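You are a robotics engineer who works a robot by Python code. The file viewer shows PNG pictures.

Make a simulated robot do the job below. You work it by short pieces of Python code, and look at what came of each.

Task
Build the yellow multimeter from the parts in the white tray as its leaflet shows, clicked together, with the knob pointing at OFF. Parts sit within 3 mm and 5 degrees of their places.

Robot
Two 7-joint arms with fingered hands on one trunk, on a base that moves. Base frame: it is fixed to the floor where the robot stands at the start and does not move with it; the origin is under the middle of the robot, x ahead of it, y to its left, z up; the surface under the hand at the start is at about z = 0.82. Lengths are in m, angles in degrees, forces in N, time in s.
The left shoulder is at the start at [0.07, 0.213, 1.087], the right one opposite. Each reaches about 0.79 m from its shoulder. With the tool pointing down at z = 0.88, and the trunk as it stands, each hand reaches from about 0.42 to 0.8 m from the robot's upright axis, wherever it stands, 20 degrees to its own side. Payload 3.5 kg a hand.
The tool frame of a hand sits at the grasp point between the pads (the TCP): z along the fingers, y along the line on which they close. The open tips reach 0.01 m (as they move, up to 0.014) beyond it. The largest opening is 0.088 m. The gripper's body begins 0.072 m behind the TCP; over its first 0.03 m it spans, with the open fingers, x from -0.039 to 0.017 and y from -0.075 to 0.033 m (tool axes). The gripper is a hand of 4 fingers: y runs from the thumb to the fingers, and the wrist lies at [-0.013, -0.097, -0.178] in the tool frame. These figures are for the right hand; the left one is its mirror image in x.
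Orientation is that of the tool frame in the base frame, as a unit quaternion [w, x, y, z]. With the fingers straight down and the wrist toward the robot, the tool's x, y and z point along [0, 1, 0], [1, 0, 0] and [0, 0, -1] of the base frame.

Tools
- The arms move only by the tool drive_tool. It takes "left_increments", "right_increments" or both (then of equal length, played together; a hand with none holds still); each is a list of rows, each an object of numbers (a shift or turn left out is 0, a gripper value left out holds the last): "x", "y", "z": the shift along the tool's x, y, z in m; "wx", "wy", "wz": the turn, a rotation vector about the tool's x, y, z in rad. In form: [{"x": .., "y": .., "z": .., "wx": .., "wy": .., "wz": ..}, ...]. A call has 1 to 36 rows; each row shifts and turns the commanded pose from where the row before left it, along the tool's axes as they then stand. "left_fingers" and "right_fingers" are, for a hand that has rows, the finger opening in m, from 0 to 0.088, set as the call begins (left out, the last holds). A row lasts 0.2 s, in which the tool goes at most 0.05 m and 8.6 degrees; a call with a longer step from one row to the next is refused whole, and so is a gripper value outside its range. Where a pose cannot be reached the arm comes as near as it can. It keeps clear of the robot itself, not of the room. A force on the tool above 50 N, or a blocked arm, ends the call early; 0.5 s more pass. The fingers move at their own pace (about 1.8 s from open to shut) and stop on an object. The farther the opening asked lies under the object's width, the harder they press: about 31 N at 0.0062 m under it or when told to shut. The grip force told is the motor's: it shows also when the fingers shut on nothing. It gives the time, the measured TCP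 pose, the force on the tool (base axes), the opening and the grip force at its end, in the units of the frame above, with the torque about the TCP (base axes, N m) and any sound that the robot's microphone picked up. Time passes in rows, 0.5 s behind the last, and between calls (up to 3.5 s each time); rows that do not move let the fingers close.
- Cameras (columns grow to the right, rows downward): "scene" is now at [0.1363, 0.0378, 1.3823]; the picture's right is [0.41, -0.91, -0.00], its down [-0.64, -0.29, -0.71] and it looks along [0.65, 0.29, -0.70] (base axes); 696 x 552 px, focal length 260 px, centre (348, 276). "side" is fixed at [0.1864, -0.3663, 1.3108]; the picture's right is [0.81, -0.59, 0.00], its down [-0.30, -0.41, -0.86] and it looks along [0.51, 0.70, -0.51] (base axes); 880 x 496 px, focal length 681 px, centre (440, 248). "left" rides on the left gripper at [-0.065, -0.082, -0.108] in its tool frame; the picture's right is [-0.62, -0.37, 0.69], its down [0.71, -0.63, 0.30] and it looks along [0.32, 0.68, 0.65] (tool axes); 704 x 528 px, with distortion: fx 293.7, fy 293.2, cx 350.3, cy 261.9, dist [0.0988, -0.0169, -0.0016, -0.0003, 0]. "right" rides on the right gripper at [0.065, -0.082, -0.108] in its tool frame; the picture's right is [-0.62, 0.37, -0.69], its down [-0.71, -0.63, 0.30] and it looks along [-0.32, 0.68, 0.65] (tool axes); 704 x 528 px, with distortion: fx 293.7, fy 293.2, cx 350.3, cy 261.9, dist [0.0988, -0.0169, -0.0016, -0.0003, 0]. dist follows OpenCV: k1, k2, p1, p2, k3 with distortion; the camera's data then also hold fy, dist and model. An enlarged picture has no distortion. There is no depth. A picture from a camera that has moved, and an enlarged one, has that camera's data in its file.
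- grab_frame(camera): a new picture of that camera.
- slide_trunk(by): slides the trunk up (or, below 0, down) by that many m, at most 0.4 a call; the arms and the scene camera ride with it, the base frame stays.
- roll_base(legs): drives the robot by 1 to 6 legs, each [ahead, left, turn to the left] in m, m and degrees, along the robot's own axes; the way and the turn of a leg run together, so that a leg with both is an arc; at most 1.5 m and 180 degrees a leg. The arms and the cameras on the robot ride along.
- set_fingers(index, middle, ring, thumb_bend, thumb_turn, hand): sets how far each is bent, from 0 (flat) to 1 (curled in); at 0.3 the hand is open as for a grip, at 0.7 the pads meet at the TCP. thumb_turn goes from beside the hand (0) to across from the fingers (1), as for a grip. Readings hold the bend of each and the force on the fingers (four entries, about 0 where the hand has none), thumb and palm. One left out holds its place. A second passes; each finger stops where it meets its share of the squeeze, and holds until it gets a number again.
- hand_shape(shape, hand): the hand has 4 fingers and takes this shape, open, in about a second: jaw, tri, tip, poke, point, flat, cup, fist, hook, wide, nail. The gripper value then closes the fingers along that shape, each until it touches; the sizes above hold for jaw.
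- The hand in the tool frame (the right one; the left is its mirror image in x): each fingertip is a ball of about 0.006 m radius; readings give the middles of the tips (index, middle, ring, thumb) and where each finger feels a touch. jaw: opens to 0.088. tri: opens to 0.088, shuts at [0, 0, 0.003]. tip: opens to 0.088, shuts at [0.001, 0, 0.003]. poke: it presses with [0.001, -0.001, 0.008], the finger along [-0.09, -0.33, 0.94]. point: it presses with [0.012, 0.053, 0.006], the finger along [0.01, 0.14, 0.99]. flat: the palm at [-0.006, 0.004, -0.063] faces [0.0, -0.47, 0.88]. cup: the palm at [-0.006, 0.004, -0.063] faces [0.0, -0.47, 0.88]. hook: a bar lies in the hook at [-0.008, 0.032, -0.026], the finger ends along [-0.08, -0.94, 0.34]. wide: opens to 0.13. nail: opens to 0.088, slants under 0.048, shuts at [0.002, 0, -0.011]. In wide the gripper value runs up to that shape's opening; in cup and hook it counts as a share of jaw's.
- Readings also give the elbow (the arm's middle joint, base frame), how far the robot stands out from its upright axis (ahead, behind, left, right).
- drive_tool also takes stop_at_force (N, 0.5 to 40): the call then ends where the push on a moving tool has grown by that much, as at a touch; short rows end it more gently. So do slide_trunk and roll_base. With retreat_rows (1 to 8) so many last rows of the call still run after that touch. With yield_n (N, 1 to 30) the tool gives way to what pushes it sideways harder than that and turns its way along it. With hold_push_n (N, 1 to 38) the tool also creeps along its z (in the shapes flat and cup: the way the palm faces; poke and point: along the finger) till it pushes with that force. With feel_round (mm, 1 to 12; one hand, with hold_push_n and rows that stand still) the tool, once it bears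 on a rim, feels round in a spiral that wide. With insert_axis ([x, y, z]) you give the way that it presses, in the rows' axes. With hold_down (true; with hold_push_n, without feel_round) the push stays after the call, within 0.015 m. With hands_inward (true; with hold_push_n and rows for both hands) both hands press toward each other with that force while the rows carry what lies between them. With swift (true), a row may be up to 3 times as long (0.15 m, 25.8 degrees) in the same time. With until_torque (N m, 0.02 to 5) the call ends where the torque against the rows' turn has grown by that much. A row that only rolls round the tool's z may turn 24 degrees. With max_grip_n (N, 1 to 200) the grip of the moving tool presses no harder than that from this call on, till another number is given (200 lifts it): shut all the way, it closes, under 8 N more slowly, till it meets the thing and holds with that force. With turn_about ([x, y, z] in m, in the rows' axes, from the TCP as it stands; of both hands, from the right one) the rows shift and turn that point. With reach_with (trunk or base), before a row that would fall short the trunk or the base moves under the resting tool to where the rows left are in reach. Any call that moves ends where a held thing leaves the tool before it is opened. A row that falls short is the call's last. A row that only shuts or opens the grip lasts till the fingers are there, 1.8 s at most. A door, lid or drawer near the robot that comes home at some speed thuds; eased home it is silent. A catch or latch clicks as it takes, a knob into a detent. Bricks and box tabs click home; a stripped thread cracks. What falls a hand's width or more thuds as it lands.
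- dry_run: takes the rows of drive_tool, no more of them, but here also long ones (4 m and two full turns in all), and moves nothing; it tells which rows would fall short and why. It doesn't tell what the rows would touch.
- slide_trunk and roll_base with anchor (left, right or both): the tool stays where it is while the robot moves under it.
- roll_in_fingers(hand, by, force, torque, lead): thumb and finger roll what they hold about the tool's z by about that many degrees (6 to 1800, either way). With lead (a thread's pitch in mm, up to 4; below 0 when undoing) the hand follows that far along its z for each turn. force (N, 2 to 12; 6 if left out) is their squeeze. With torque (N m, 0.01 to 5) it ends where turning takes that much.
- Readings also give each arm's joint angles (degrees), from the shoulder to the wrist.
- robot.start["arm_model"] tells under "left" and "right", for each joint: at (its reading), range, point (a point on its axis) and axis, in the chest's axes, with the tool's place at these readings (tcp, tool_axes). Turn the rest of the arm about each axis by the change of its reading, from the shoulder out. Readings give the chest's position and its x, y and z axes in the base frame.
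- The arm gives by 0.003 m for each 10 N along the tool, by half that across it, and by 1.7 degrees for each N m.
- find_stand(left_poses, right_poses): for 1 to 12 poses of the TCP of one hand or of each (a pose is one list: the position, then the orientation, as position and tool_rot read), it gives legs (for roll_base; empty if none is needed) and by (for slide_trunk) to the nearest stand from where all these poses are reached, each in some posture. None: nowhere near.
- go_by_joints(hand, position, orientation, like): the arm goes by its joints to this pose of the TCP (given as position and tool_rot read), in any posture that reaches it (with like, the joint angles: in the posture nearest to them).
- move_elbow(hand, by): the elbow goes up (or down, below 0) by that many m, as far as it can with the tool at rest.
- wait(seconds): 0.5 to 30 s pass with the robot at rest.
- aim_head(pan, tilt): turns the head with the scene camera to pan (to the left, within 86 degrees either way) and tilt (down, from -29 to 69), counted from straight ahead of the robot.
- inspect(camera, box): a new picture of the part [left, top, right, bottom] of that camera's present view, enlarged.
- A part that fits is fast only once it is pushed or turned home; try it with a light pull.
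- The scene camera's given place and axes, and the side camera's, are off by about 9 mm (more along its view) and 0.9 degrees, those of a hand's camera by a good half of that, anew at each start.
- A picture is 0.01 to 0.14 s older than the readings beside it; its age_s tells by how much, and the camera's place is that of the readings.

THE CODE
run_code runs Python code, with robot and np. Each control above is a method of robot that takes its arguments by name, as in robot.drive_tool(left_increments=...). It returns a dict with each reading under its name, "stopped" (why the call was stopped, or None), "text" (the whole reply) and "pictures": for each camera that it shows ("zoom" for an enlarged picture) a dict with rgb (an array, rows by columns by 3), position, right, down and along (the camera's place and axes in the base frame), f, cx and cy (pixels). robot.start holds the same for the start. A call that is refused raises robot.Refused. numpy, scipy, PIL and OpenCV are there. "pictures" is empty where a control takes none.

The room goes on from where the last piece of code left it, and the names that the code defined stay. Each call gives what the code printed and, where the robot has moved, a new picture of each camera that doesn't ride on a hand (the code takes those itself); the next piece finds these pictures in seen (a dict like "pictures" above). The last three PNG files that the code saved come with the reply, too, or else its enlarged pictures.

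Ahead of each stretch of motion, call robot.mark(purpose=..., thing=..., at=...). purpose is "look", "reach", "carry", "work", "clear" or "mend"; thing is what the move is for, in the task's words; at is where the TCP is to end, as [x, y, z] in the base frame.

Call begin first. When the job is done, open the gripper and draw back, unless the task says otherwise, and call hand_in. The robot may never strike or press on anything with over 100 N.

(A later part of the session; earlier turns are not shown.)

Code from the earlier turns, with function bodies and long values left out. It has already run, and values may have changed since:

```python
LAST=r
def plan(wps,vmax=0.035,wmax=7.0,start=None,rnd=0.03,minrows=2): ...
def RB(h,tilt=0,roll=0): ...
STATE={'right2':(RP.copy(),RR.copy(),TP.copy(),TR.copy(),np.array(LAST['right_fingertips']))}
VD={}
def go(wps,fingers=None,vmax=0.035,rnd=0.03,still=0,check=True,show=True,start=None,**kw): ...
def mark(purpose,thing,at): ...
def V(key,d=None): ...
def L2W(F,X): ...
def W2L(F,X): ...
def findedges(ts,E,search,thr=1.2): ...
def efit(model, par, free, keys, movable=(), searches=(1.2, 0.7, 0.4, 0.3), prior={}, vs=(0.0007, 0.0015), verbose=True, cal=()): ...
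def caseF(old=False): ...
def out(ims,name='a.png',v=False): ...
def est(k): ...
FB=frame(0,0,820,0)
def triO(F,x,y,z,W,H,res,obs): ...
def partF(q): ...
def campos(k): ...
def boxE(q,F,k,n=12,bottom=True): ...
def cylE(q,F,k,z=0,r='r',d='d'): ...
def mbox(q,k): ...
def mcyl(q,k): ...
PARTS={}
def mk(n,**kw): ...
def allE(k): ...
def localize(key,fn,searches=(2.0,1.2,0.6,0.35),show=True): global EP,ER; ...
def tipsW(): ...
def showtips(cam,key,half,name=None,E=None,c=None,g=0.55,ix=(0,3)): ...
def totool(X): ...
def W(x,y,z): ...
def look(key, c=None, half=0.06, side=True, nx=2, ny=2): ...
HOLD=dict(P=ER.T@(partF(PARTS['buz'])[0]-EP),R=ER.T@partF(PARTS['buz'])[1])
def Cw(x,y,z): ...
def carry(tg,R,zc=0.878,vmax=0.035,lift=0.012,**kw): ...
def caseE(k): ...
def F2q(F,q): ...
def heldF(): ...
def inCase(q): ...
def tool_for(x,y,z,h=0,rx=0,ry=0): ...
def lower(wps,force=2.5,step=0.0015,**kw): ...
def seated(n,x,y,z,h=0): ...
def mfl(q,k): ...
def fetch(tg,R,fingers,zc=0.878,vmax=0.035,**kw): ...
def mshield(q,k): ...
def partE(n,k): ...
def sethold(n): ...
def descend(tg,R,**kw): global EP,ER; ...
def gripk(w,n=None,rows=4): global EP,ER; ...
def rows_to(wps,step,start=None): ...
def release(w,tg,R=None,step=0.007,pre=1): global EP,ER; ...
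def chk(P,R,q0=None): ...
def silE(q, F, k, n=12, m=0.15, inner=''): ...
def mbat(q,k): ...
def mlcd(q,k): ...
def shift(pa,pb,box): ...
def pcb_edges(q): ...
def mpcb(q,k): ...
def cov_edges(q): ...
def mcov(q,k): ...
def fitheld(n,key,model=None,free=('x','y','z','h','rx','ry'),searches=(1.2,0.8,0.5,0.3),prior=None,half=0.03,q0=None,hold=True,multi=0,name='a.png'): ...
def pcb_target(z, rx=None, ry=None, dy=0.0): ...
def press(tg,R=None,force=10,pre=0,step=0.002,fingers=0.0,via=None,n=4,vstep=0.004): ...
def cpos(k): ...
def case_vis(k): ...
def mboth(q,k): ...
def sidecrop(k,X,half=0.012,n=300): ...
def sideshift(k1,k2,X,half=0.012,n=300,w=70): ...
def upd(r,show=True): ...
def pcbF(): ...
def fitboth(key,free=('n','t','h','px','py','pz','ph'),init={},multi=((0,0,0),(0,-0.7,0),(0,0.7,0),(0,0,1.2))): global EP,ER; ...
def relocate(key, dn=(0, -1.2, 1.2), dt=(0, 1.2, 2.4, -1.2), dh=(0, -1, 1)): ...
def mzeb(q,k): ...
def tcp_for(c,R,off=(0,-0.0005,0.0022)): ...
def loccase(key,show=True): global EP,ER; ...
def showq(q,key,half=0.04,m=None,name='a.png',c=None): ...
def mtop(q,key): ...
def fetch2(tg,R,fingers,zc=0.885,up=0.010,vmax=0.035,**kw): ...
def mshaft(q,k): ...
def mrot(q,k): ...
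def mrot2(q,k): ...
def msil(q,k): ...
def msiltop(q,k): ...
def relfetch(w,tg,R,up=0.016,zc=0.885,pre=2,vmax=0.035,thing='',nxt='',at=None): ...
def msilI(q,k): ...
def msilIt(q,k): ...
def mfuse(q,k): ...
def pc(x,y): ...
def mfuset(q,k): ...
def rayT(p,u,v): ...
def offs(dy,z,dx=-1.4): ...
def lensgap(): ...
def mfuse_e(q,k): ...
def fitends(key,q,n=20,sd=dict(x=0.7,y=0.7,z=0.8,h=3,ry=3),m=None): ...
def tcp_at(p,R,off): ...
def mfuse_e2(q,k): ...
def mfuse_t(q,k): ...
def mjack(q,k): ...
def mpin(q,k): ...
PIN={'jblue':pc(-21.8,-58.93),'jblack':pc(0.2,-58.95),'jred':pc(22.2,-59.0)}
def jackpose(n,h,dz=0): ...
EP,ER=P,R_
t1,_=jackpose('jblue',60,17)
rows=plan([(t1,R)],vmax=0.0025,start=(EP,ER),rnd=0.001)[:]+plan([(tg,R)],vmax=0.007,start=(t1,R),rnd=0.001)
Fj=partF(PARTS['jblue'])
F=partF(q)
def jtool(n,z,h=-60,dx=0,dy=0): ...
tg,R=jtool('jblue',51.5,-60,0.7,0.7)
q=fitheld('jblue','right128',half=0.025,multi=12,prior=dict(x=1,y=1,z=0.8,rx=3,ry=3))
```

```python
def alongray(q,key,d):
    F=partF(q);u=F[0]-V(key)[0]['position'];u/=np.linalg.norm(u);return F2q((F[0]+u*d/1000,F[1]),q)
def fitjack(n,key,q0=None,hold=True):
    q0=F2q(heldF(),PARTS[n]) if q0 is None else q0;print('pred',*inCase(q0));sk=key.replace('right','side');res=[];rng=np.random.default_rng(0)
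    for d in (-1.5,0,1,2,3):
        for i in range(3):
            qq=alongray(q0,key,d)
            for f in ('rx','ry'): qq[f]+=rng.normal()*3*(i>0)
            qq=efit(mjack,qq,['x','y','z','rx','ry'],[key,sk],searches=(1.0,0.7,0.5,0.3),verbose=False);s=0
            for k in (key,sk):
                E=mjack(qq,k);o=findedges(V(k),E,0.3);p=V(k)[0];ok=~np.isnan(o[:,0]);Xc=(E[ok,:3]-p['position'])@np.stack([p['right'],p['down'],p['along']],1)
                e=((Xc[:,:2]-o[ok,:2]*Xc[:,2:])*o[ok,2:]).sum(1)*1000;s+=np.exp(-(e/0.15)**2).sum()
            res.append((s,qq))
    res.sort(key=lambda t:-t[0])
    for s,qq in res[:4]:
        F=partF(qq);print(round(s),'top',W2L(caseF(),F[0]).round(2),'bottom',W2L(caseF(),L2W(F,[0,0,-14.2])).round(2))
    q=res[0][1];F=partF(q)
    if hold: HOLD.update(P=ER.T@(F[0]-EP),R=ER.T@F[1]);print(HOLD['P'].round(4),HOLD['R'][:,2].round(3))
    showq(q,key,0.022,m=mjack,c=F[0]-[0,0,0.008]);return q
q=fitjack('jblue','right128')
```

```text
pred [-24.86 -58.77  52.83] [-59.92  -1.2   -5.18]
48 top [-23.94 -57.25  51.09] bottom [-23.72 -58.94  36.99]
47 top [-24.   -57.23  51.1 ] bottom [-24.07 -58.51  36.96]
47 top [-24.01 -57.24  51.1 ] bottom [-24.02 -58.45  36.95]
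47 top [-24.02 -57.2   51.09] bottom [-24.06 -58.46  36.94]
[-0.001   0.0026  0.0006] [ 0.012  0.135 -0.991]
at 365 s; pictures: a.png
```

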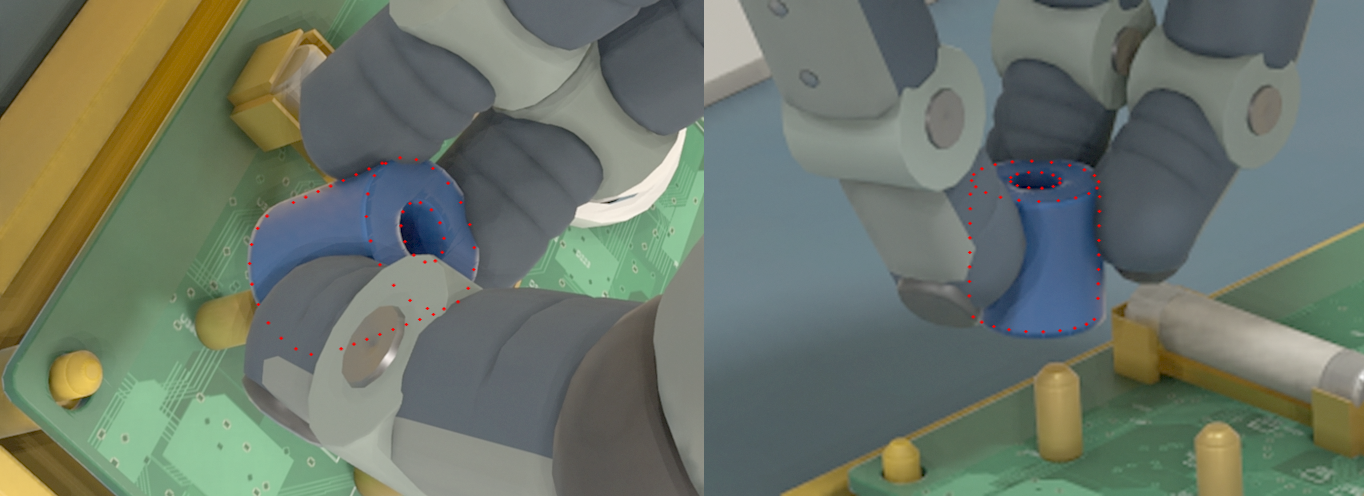

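```python
tg,R=jtool('jblue',48.0,-60,-0.5,0)
go([(tg+[0,0,0.0015],R),(tg,R)],vmax=0.002,rnd=0.001,check=False)
look('right129',Cw(-22,-59,38))
loccase('right129');print(LAST['right_fingertips'])
q=fitjack('jblue','right129')
```

```text
t 366.4 stop: None | B [0.7752 0.2866 0.867 ] read-cam [1.  0.1 0.5] h -1.91 tilt -7.73 0.79 F [-0.2, -0.2, -0.1] T [0.03, 0.0, 0.04] w 0.006 gf 4.3 ff [1.6, 2.9, 0.1, 0.0, 3.2, 0.0]
   > right joints allow a turn about the tool's z of: [120.0, -240.0]
score 222 tool in case [-22.55 -61.7   48.07] vs read [-2.   0.8  0.6]
[[0.007, 0.0089, 0.0029], [-0.0077, 0.007, 0.0042], [-0.0212, -0.0046, -0.0524], [0.0001, -0.0094, 0.0018]]
pred [-21.54 -58.98  47.77] [-59.82  -0.16   0.1 ]
46 top [-21.21 -58.35  47.12] bottom [-21.64 -57.88  32.94]
46 top [-21.69 -59.14  47.79] bottom [-22.17 -58.97  33.6 ]
45 top [-21.68 -59.14  47.79] bottom [-22.19 -58.98  33.6 ]
45 top [-21.67 -59.15  47.79] bottom [-22.17 -58.94  33.6 ]
[-0.0014  0.0032  0.0014] [-0.016  0.102 -0.995]
at 366 s; pictures: scene, side, a.png
```

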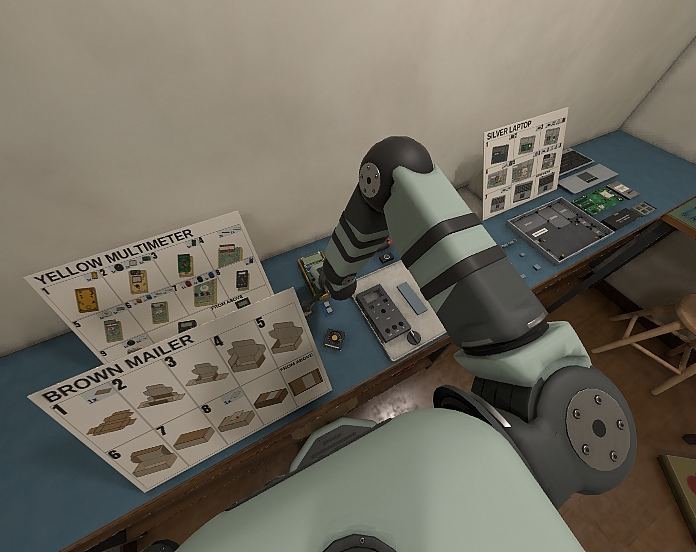

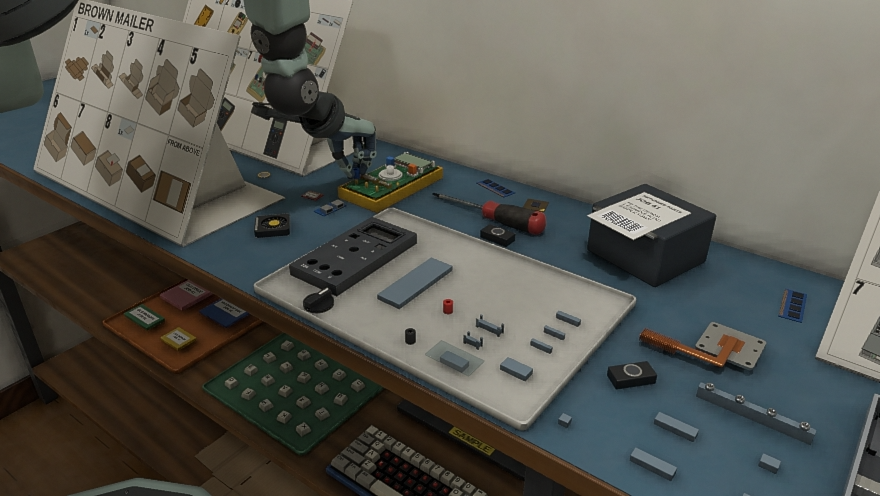

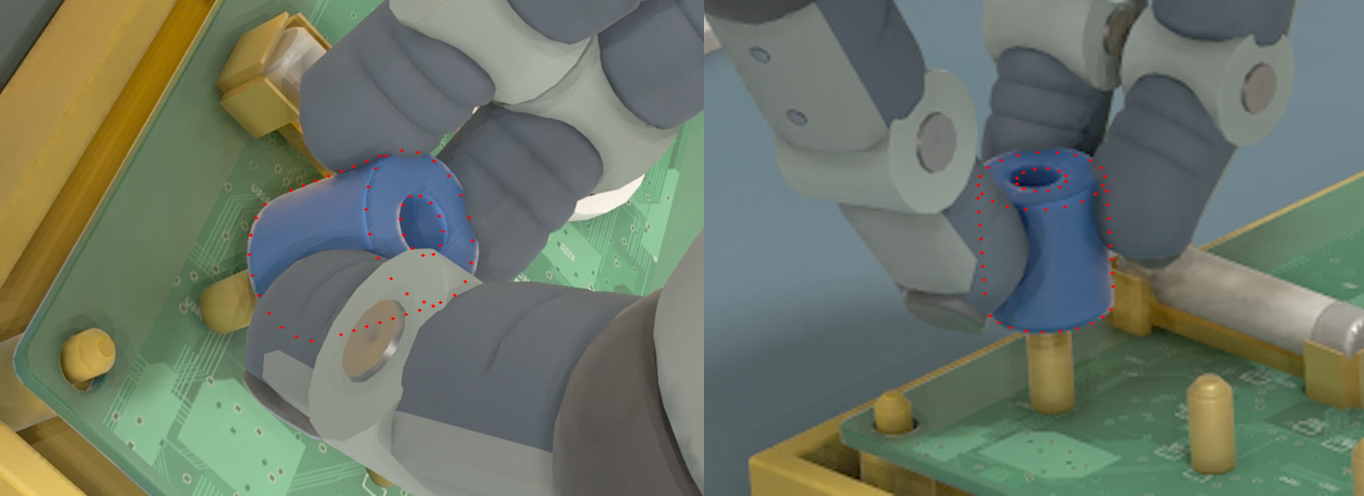

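```python
tg=EP+caseF()[1]@np.array([0.3,-0.1,0])/1000
r=lower([(tg-[0,0,0.001],ER),(tg-[0,0,0.0135],ER)],force=3.0,step=0.0015)
look('right130',Cw(-22,-59,32))
loccase('right130');print(LAST['right_fingertips'])
q=fitjack('jblue','right130',hold=False)
```

```text
t 369.5 stop: stopped in row 12 (right hand): the force on the tool changed by as much as was asked; the commanded pose now lies on the row's line, as far along as the tool got | B [0.7749 0.2846 0.8558] read-cam [-1.2  0.9 -0.3] h -1.98 tilt -7.66 0.66 F [1.4, 0.3, 1.2] T [0.0, 0.02, 0.01] w 0.0066 gf 3.8 ff [1.3, 2.5, 0.0, 0.1, 2.9, 0.0]
   > right joints allow a turn about the tool's z of: [110.0, -240.0]
   > heard: snap
   > stopped in row 12 (right hand): the force on the tool changed by as much as was asked; the commanded pose now lies on the row's line, as far along as the tool got
score 208 tool in case [-22.2  -62.17  36.49] vs read [-0.5  1.5  1. ]
[[0.0075, 0.0093, 0.0027], [-0.0077, 0.0077, 0.003], [-0.0212, -0.0046, -0.0524], [0.0011, -0.009, 0.0018]]
pred [-20.86 -58.82  35.54] [-59.81  -0.51   2.43]
48 top [-21.36 -59.37  37.01] bottom [-21.84 -58.96  22.83]
48 top [-21.36 -59.37  37.01] bottom [-21.84 -58.96  22.83]
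46 top [-21.39 -59.09  37.03] bottom [-21.9  -59.27  22.84]
42 top [-20.71 -58.98  35.51] bottom [-21.32 -60.86  21.45]
at 369 s; pictures: scene, side, a.png
```

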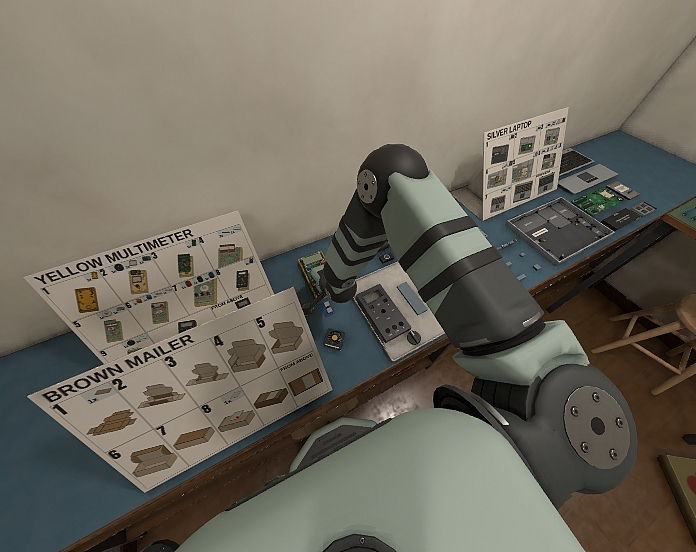

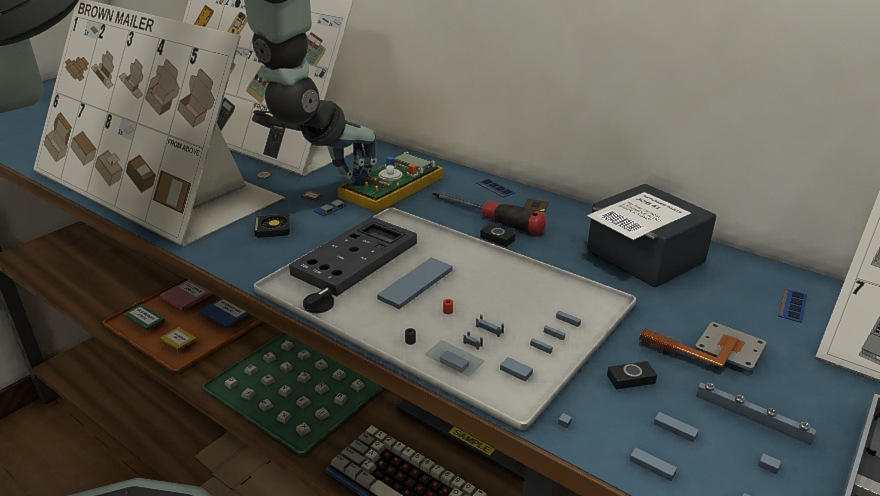

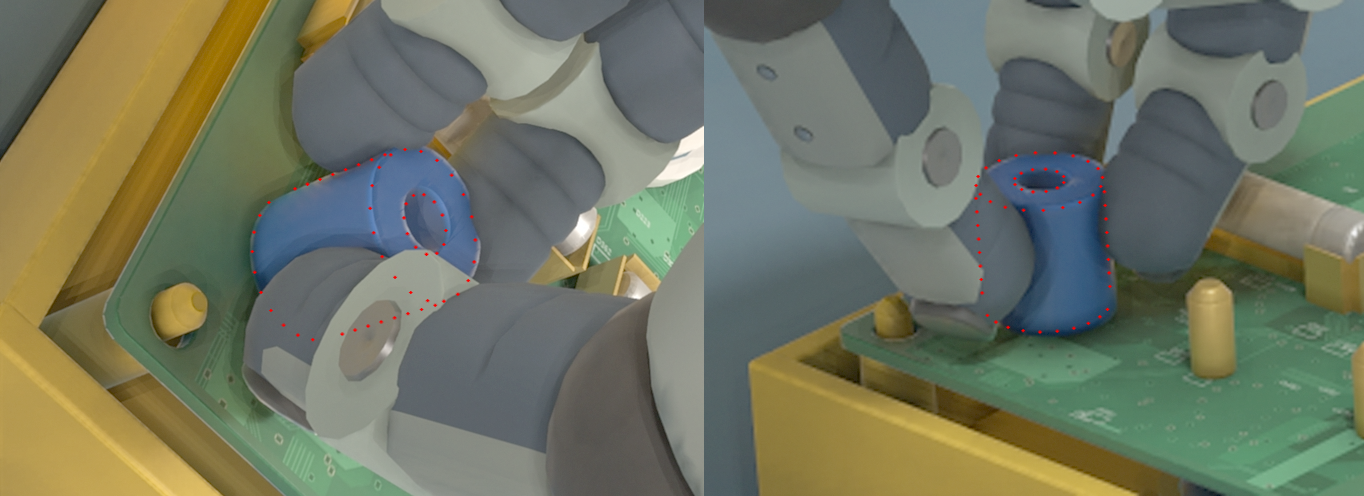

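```python
tg,R=jackpose('jblack',0,17)
mark("clear","blue jack",EP+[0,0,0.016])
release(0.015,EP+[0,0,0.016],pre=2,step=0.010)
mark("reach","black jack",jackpose('jblack',0)[0])
fetch2(tg+FB[1]@np.array([-0.001,0,0]),R,0.020,up=0.004,zc=0.880)
look('right131',W(16,535,14))
localize('right131',lambda k: np.vstack([partE(n,k) for n in ['jblack','jred','cov']]))
Fj=partF(PARTS['jblack']);print((ER.T@(Fj[0]-[0,0,0.0036]-EP)*1000).round(1),LAST['right_fingertips'])
showq(PARTS['jblack'],'right131',0.03,m=mjack)
```

```text
t 371.8 stop: None | B [0.7755 0.2861 0.8707] read-cam [-0.8 -0.2  0.6] h -1.96 tilt -7.66 0.77 F [-0.3, 0.8, -0.4] T [0.01, 0.0, -0.01] w 0.0151 gf 0.1 ff [0.1, 0.0, 0.0, 0.1, 0.0, 0.0]
   > right joints allow a turn about the tool's z of: [120.0, -230.0]
t 375.7 stop: None | B [ 0.5332 -0.0137  0.8557] read-cam [-0.4 -1.8 -1. ] h -0.24 tilt -2.48 2.28 F [0.5, 0.6, -0.2] T [-0.02, 0.0, 0.01] w 0.0203 gf 0.0 ff [0.0, 0.1, 0.0, 0.0, 0.0, 0.1]
   > right joints allow a turn about the tool's z of: [40.0, -170.0]

   right131 inl 116/316 med 0.070 (array([ 0.6,  0.1, -1.3]), array([-0.09, -0.06,  0.  ]))
tool [ 13.97 533.85  34.64] h -0.23 tilt -2.51 2.17 vs read [ 1.1  1.7 -0.1]
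[-3.1  0.7 20.3] [[0.0066, 0.0168, 0.004], [-0.007, 0.0164, 0.0035], [-0.0207, -0.0063, -0.0462], [0.0002, -0.0161, 0.0025]]
at 376 s; pictures: scene, side, a.png
```

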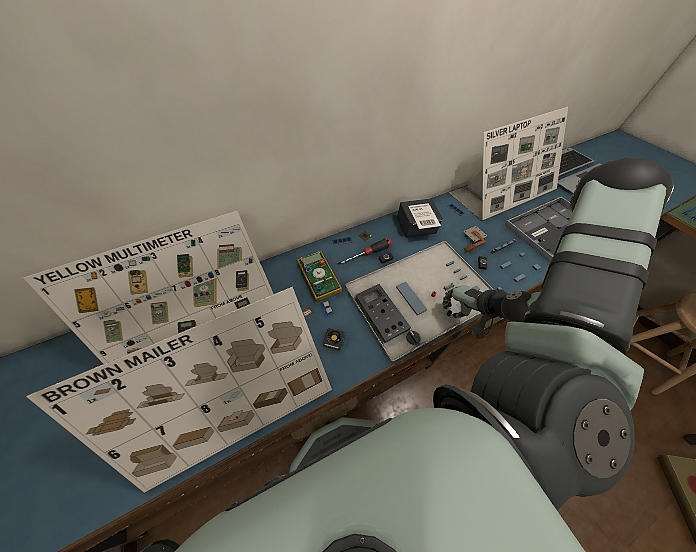

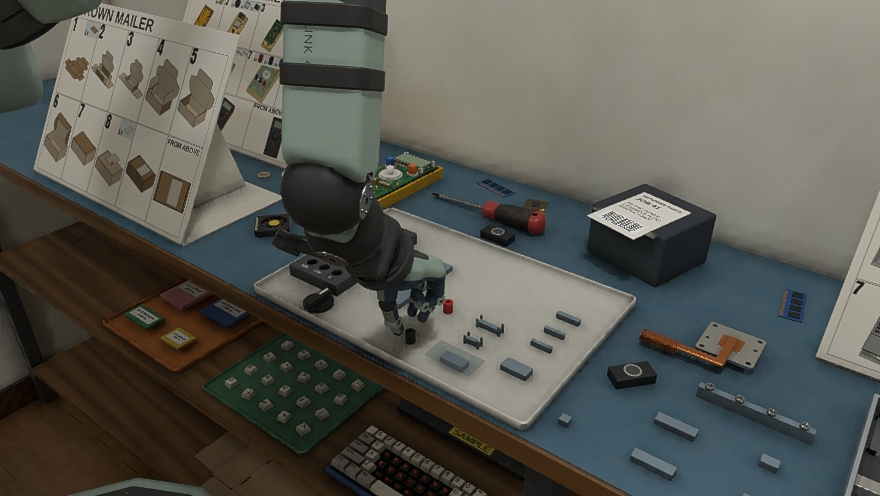

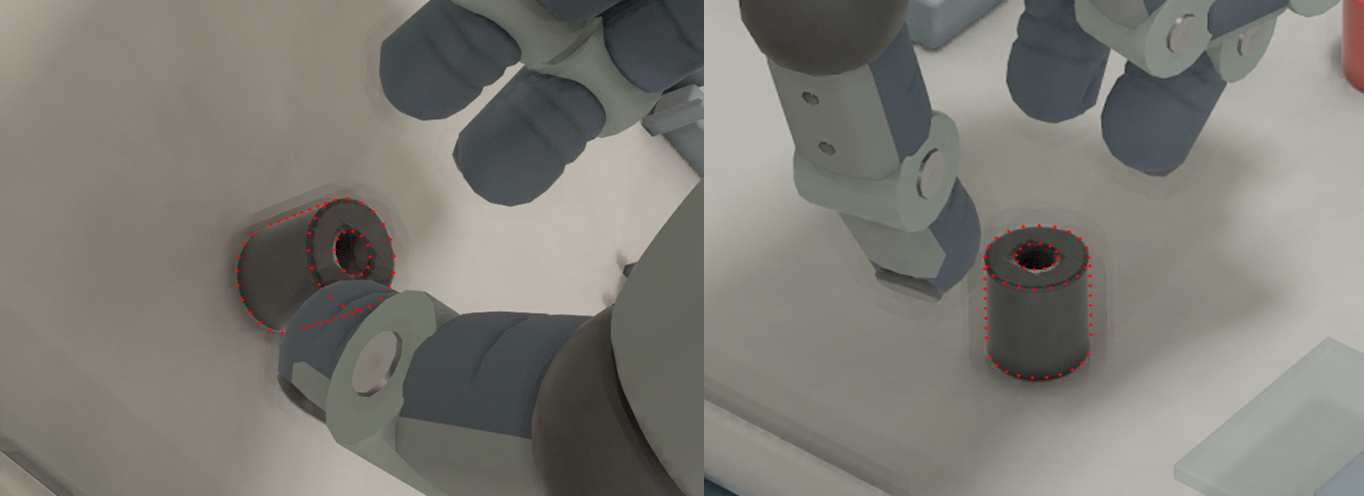

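```python
def jackpose(n,h,dz=0):
    q=PARTS[n];R=RB(h,-5.5,1.0);return W(q['x'],q['y'],q['z']-3.8+dz)-R@np.array([-0.0006,0.0012,0.0029]),R
tg,R=jackpose('jblack',0,0.4);descend(tg+FB[1]@np.array([-0.0004,0,0]),R)
look('right132',W(16,535,14))
localize('right132',lambda k: np.vstack([partE(n,k) for n in ['jblack','jred','cov']]))
Fj=partF(PARTS['jblack']);e=(ER.T@(Fj[0]-[0,0,0.0038]-EP)*1000).round(1);print(e)
assert abs(e[0]+0.6)<1.8 and abs(e[1]-1.2)<1.8 and abs(e[2]-2.9)<1.3
gripk(0.0035,4,rows=6)
look('right133',W(16,535,14))
VD['right133']=VD['right132'].copy()
localize('right133',lambda k: np.vstack([partE(n,k) for n in ['jred','cov']]))
sethold('jblack');q=fitjack('jblack','right133')
```

```text
t 377.0 stop: None | B [ 0.5335 -0.0158  0.8375] read-cam [-0.7  0.  -0.3] h -0.19 tilt -5.49 1.17 F [-0.1, 0.7, 0.1] T [0.02, -0.01, 0.0] w 0.0203 gf 0.1 ff [0.0, 0.0, 0.0, 0.1, 0.0, 0.1]
   > right joints allow a turn about the tool's z of: [50.0, -170.0]

   right132 inl 96/316 med 0.076 (array([ 0.4,  0.3, -0.6]), array([-0.06, -0.06,  0.09]))
tool [ 15.6  534.22  17.11] h -0.09 tilt -5.53 1.09 vs read [ 1.3  0.4 -0.1]
[-0.8  0.9  3.1]
t 379.0 stop: None | B [ 0.5334 -0.016   0.8376] read-cam [-0.7  0.1 -0.3] h -0.20 tilt -5.48 1.17 F [0.6, -0.2, -0.5] T [0.0, 0.01, 0.0] w 0.0066 gf 4.2 ff [2.0, 2.6, 0.0, 0.0, 3.8, 0.1]
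   > right joints allow a turn about the tool's z of: [50.0, -170.0]
tips [[0.0074, 0.0086, 0.0025], [-0.0071, 0.0089, 0.0031], [-0.021, -0.0049, -0.0517], [0.0001, -0.01, 0.0019]] {'right_touch': [[0.004, 0.0053, 0.0028], [-0.0041, 0.0051, 0.003], None, [-0.0003, -0.0056, 0.0029]]}

   right133 inl 47/258 med 0.060 (array([ 0.6,  0.5, -0.6]), array([-0.02, -0.04,  0.04]))
tool [ 15.75 534.18  17.15] h -0.16 tilt -5.52 1.13 vs read [ 1.4  0.4 -0.2]
hold [-0.56  1.32 -0.68]
pred [ 290.36 -288.95   17.94] [2.18 0.   0.  ]
56 top [ 290.67 -288.75   18.57] bottom [ 290.53 -289.23    4.38]
55 top [ 290.62 -288.86   18.62] bottom [ 290.52 -289.25    4.42]
55 top [ 290.63 -288.82   18.62] bottom [ 290.5  -289.28    4.43]
54 top [ 290.7  -288.67   18.59] bottom [ 290.47 -289.39    4.41]
[-0.0009  0.0016 -0.0013] [ 0.009  0.129 -0.992]
at 379 s; pictures: scene, side, a.png
```

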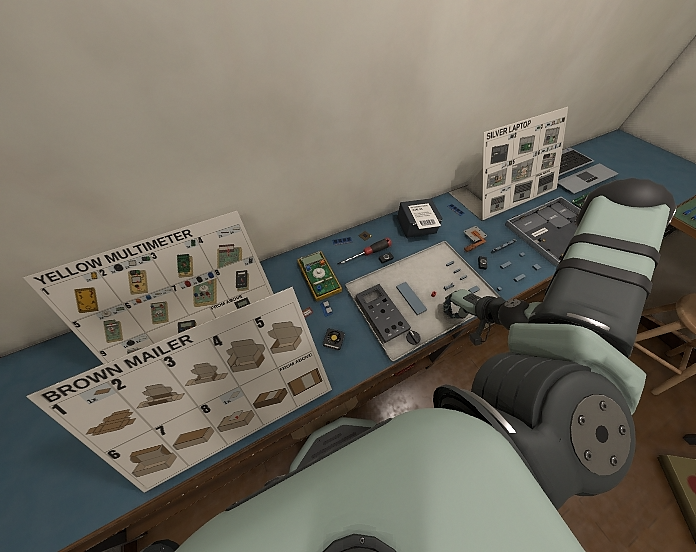

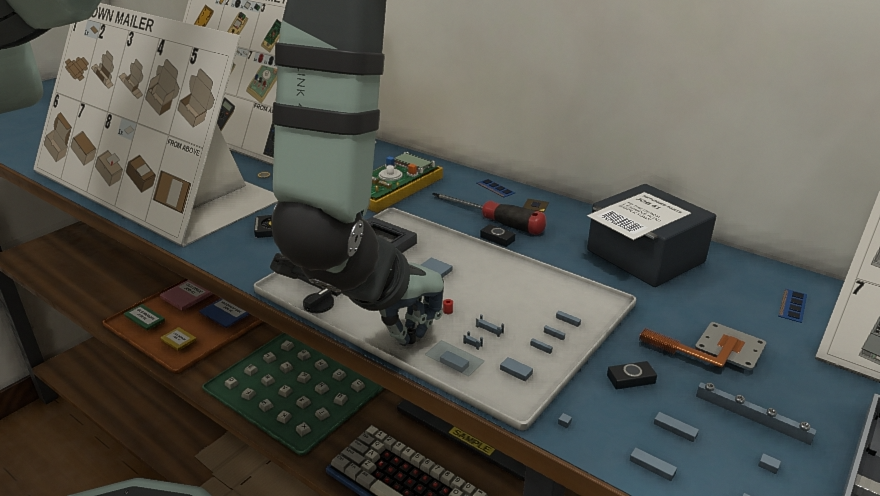

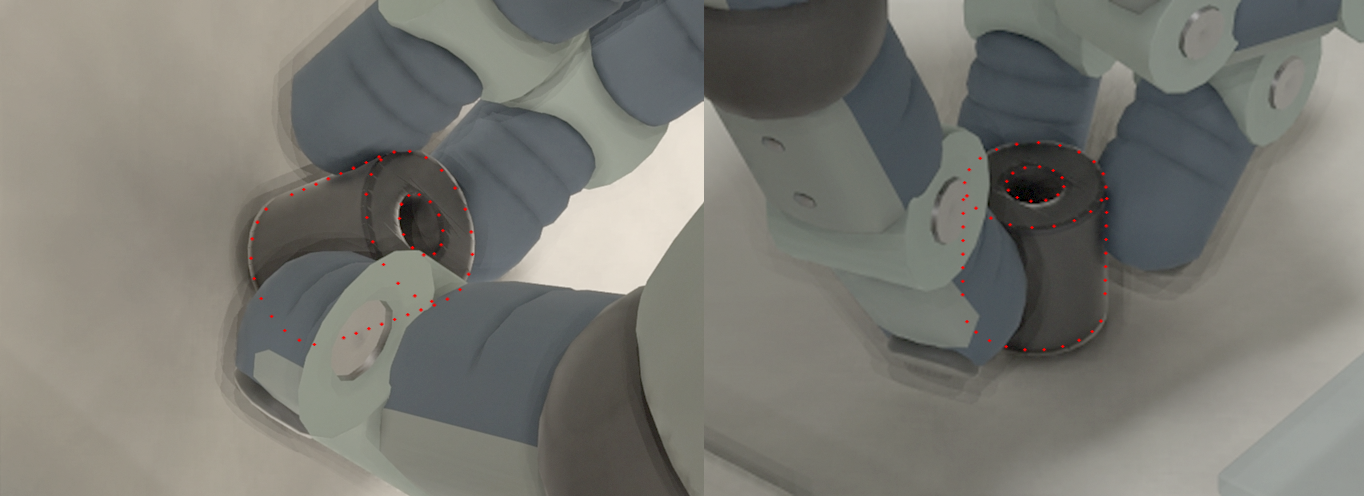

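```python
tg,R=jtool('jblack',51.0,0,1.3,0.5)
mark("carry","black jack",jtool('jblack',37.2,0)[0])
carry(tg,R,zc=0.882,lift=0.015,vmax=0.03)
look('right134',Cw(0,-59,38))
loccase('right134');print(LAST['right_fingertips'])
q=fitjack('jblack','right134');print(PIN['jblack'])
```

```text
t 383.2 stop: None | B [0.7746 0.2643 0.8706] read-cam [-0.8  1.3 -0.9] h -2.15 tilt -7.53 0.40 F [-0.5, 0.8, -0.1] T [0.01, 0.02, -0.04] w 0.0074 gf 3.5 ff [1.5, 2.7, 0.0, 0.0, 4.0, 0.1]
   > right joints allow a turn about the tool's z of: [230.0, -230.0]
score 221 tool in case [ -1.11 -60.96  50.56] vs read [-0.1  0.5  0.9]
[[0.0081, 0.0081, 0.0024], [-0.0071, 0.0089, 0.0031], [-0.021, -0.0049, -0.0517], [0.0011, -0.0088, 0.0018]]
pred [ -0.25 -59.57  52.05] [ 0.22  0.06 -0.08]
50 top [  0.28 -57.84  51.19] bottom [ -0.46 -57.7   37.01]
48 top [  0.2  -58.22  51.42] bottom [ -0.24 -58.49  37.23]
48 top [  0.19 -58.21  51.42] bottom [ -0.24 -58.45  37.23]
48 top [  0.2  -58.21  51.41] bottom [ -0.25 -58.47  37.22]
[-0.0014  0.0032 -0.0002] [-0.044  0.12  -0.992]
(np.float64(0.5595224315828703), np.float64(-58.86787032239433))
at 383 s; pictures: scene, side, a.png
```

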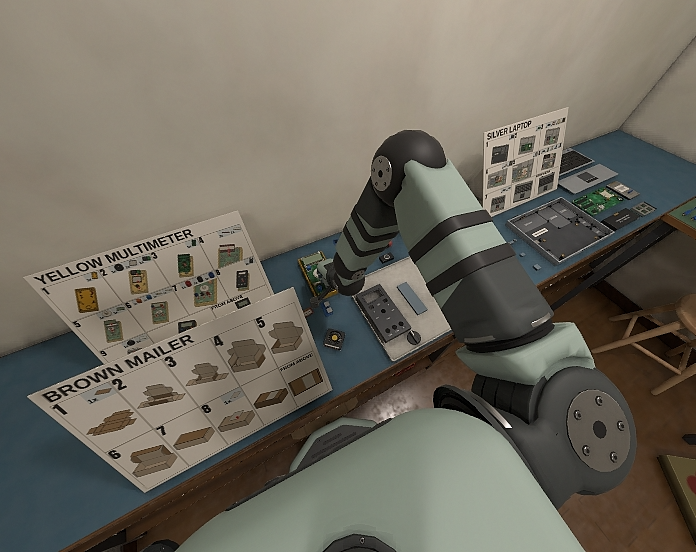

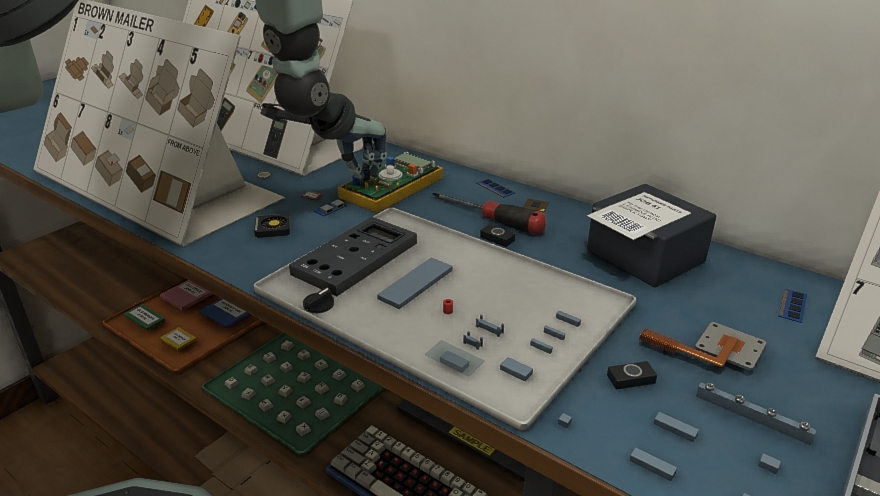

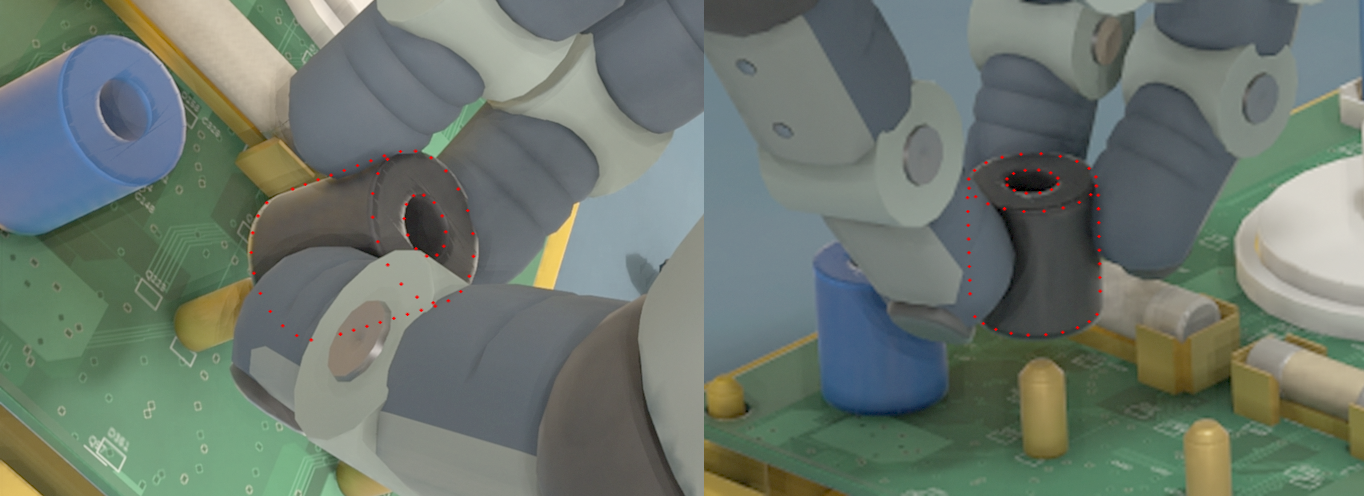

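```python
tg=EP+caseF()[1]@np.array([0.3,-0.4,0])/1000
r=lower([(tg-[0,0,0.003],ER),(tg-[0,0,0.017],ER)],force=3.0,step=0.0015)
look('right135',Cw(0,-59,32))
loccase('right135');print(LAST['right_fingertips'])
q=fitjack('jblack','right135',hold=False)
```

```text
t 386.5 stop: stopped in row 14 (right hand): the force on the tool changed by as much as was asked; the commanded pose now lies on the row's line, as far along as the tool got | B [0.7733 0.2626 0.8552] read-cam [-1.3  1.   0.3] h -2.03 tilt -7.60 0.52 F [0.9, 0.3, 0.5] T [0.0, 0.03, -0.01] w 0.0042 gf 3.8 ff [2.2, 3.6, 0.0, 0.0, 3.2, 0.1]
   > right joints allow a turn about the tool's z of: [230.0, -230.0]
   > heard: snap
   > stopped in row 14 (right hand): the force on the tool changed by as much as was asked; the commanded pose now lies on the row's line, as far along as the tool got
score 218 tool in case [ -0.2  -62.21  36.18] vs read [0.3 1.6 0.7]
[[0.0063, 0.0086, 0.0041], [-0.0071, 0.0089, 0.0031], [-0.021, -0.0049, -0.0517], [0.0013, -0.0089, 0.0037]]
pred [  1.19 -59.09  36.82] [0.24 0.64 3.06]
53 top [  0.55 -59.01  37.1 ] bottom [  0.48 -59.8   22.92]
52 top [  0.54 -59.08  37.13] bottom [  0.5  -59.85  22.95]
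51 top [  0.54 -59.02  37.11] bottom [  0.46 -59.83  22.93]
48 top [  0.6  -58.99  37.04] bottom [  0.54 -59.76  22.86]
at 386 s; pictures: scene, side, a.png
```

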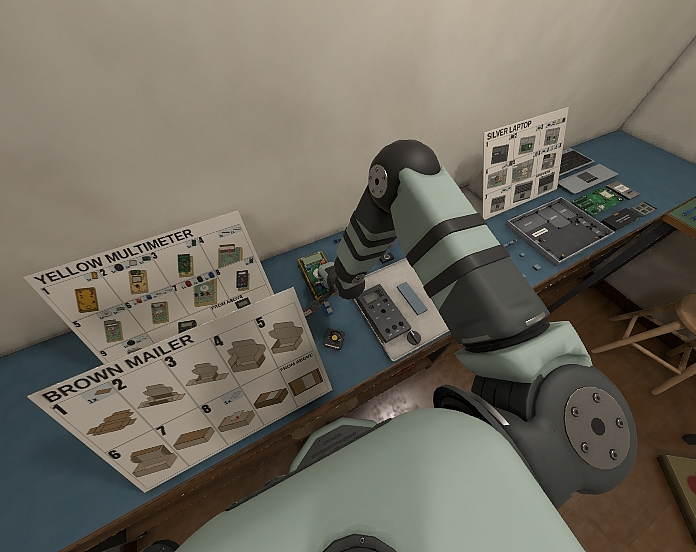

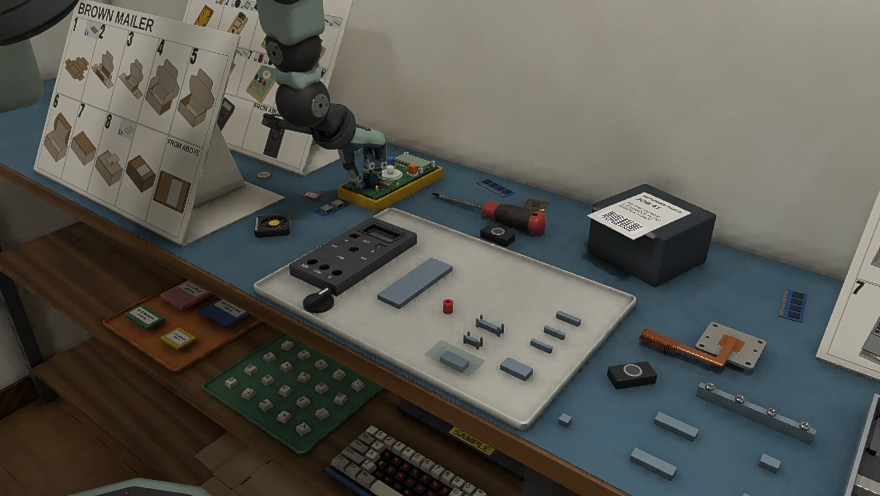

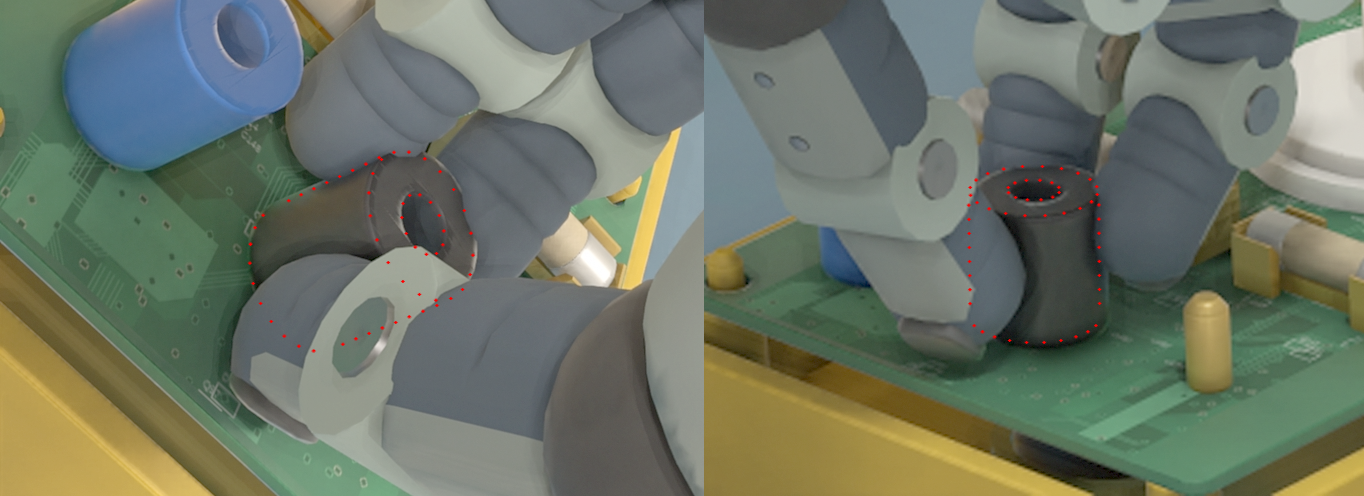

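```python
tg,R=jackpose('jred',0,17)
mark("clear","black jack",EP+[0,0,0.016])
release(0.015,EP+[0,0,0.016],pre=2,step=0.010)
mark("reach","red jack",jackpose('jred',0)[0])
fetch2(tg,R,0.020,up=0.004,zc=0.880)
look('right136',W(17,607,14))
localize('right136',lambda k: np.vstack([partE(n,k) for n in ['jred','cov']]))
Fj=partF(PARTS['jred']);print((ER.T@(Fj[0]-[0,0,0.0038]-EP)*1000).round(1),LAST['right_fingertips'])
showq(PARTS['jred'],'right136',0.03,m=mjack)
```

```text
t 388.8 stop: None | B [0.7749 0.2635 0.8714] read-cam [-0.3  1.1 -0.1] h -2.09 tilt -7.59 0.63 F [0.5, -0.5, 0.0] T [0.0, 0.0, 0.02] w 0.0143 gf 0.0 ff [0.0, 0.0, 0.0, 0.1, 0.0, 0.0]
   > right joints allow a turn about the tool's z of: [230.0, -230.0]
t 392.2 stop: None | B [ 0.6049 -0.0168  0.8552] read-cam [-0.5  0.8 -0.7] h -0.23 tilt -5.44 0.83 F [0.2, -0.2, 0.2] T [-0.01, -0.01, 0.0] w 0.0186 gf 0.0 ff [0.1, 0.0, 0.1, 0.0, 0.0, 0.0]
   > right joints allow a turn about the tool's z of: [260.0, -190.0]

   right136 inl 80/258 med 0.037 (array([ 0.6,  0.9, -1.1]), array([ 0.02, -0.04,  0.04]))
tool [ 16.11 605.78  34.16] h -0.19 tilt -5.48 0.84 vs read [ 1.2  0.2 -0.3]
[-1.1 -0.2 20.1] [[0.0083, 0.0161, 0.0043], [-0.0063, 0.0162, 0.005], [-0.0205, -0.0056, -0.0464], [0.0003, -0.0168, 0.0031]]
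at 392 s; pictures: scene, side, a.png
```

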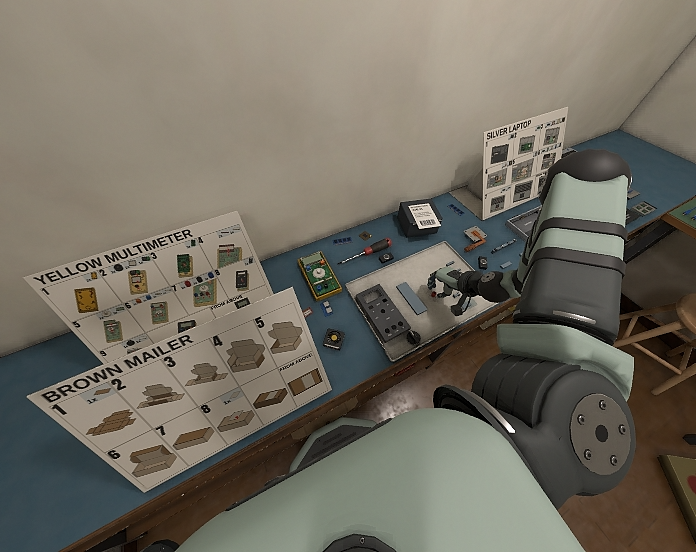

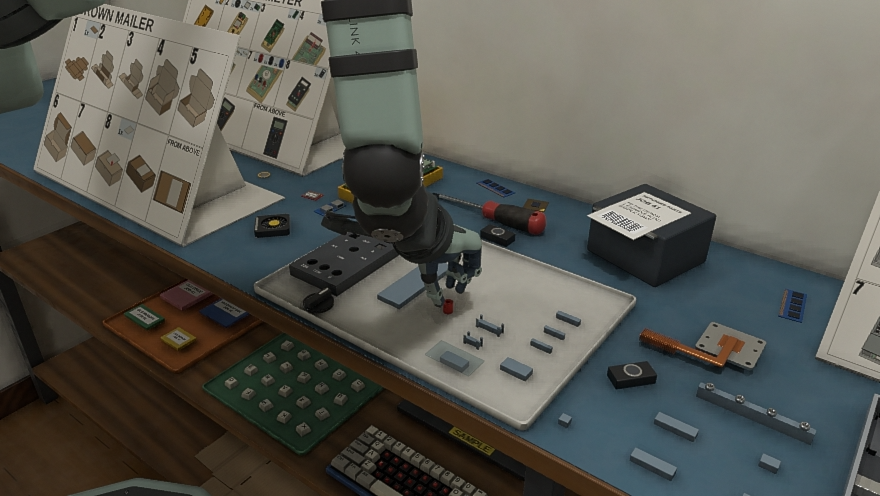

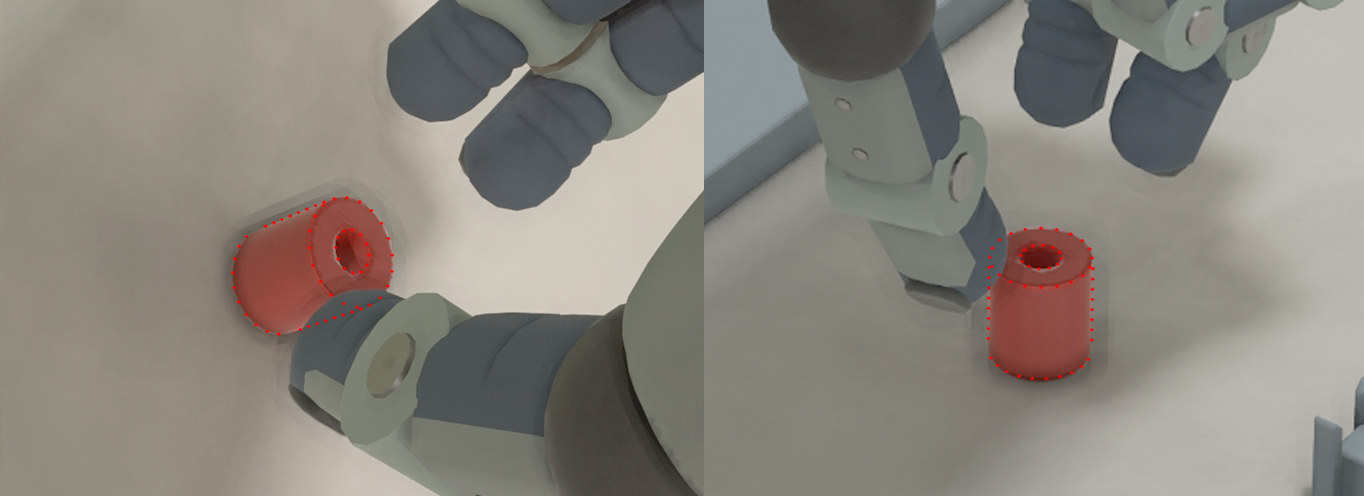

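```python
tg,R=jackpose('jred',0,0.4);descend(tg,R)
look('right137',W(17,607,14))
localize('right137',lambda k: np.vstack([partE(n,k) for n in ['jred','cov']]))
Fj=partF(PARTS['jred']);e=(ER.T@(Fj[0]-[0,0,0.0038]-EP)*1000).round(1);print(e)
assert abs(e[0]+0.6)<1.8 and abs(e[1]-1.2)<1.8 and abs(e[2]-2.9)<1.3
gripk(0.0035,4,rows=6)
look('right138',W(17,607,14))
VD['right138']=np.r_[EP-STATE['right138'][2],VD['right137'][3:]];print(est('right138')[0]-EP)
sethold('jred');q=fitjack('jred','right138')
```

```text
t 393.7 stop: None | B [ 0.6044 -0.018   0.8375] read-cam [-0.5  1.3 -0.8] h -0.20 tilt -5.48 0.81 F [1.0, 0.2, -0.3] T [0.0, -0.01, 0.03] w 0.0186 gf 0.1 ff [0.0, 0.1, 0.0, 0.0, 0.1, 0.0]
   > right joints allow a turn about the tool's z of: [270.0, -190.0]

   right137 inl 72/258 med 0.038 (array([-0.4,  1.6, -0.9]), array([0.04, 0.02, 0.01]))
tool [ 16.24 604.49  16.58] h -0.19 tilt -5.47 0.86 vs read [ 0.1  0.4 -0.1]
[-0.7  2.7  2.7]
t 395.4 stop: None | B [ 0.6059 -0.016   0.8368] read-cam [-1.1 -0.5  0.6] h -0.31 tilt -5.47 0.89 F [0.1, -0.2, -0.1] T [-0.01, 0.03, 0.01] w 0.007 gf 3.7 ff [1.2, 1.4, 0.0, 0.1, 2.0, 0.0]
   > right joints allow a turn about the tool's z of: [270.0, -190.0]
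tips [[0.0066, 0.0082, 0.0028], [-0.0064, 0.0081, 0.0029], [-0.0211, -0.0044, -0.0514], [-0.0003, -0.0108, 0.0019]] {'right_touch': [[0.003, 0.0055, 0.0035], [-0.004, 0.0048, 0.0025], None, [-0.0001, -0.0053, 0.0032]]}
[-0.      0.0001 -0.0001]
hold [-0.65  3.1  -1.05]
pred [ 288.22 -216.94   17.91] [2.18 0.   0.  ]
47 top [ 288.22 -218.02   18.62] bottom [ 288.14 -217.25    4.44]
46 top [ 288.15 -218.8    18.78] bottom [ 288.02 -218.11    4.6 ]
45 top [ 288.19 -217.62   18.47] bottom [ 288.18 -217.94    4.28]
45 top [ 288.19 -217.67   18.45] bottom [ 288.23 -217.95    4.25]
[-0.0006  0.0021 -0.0019] [ 0.011  0.041 -0.999]
at 395 s; pictures: scene, side, a.png
```

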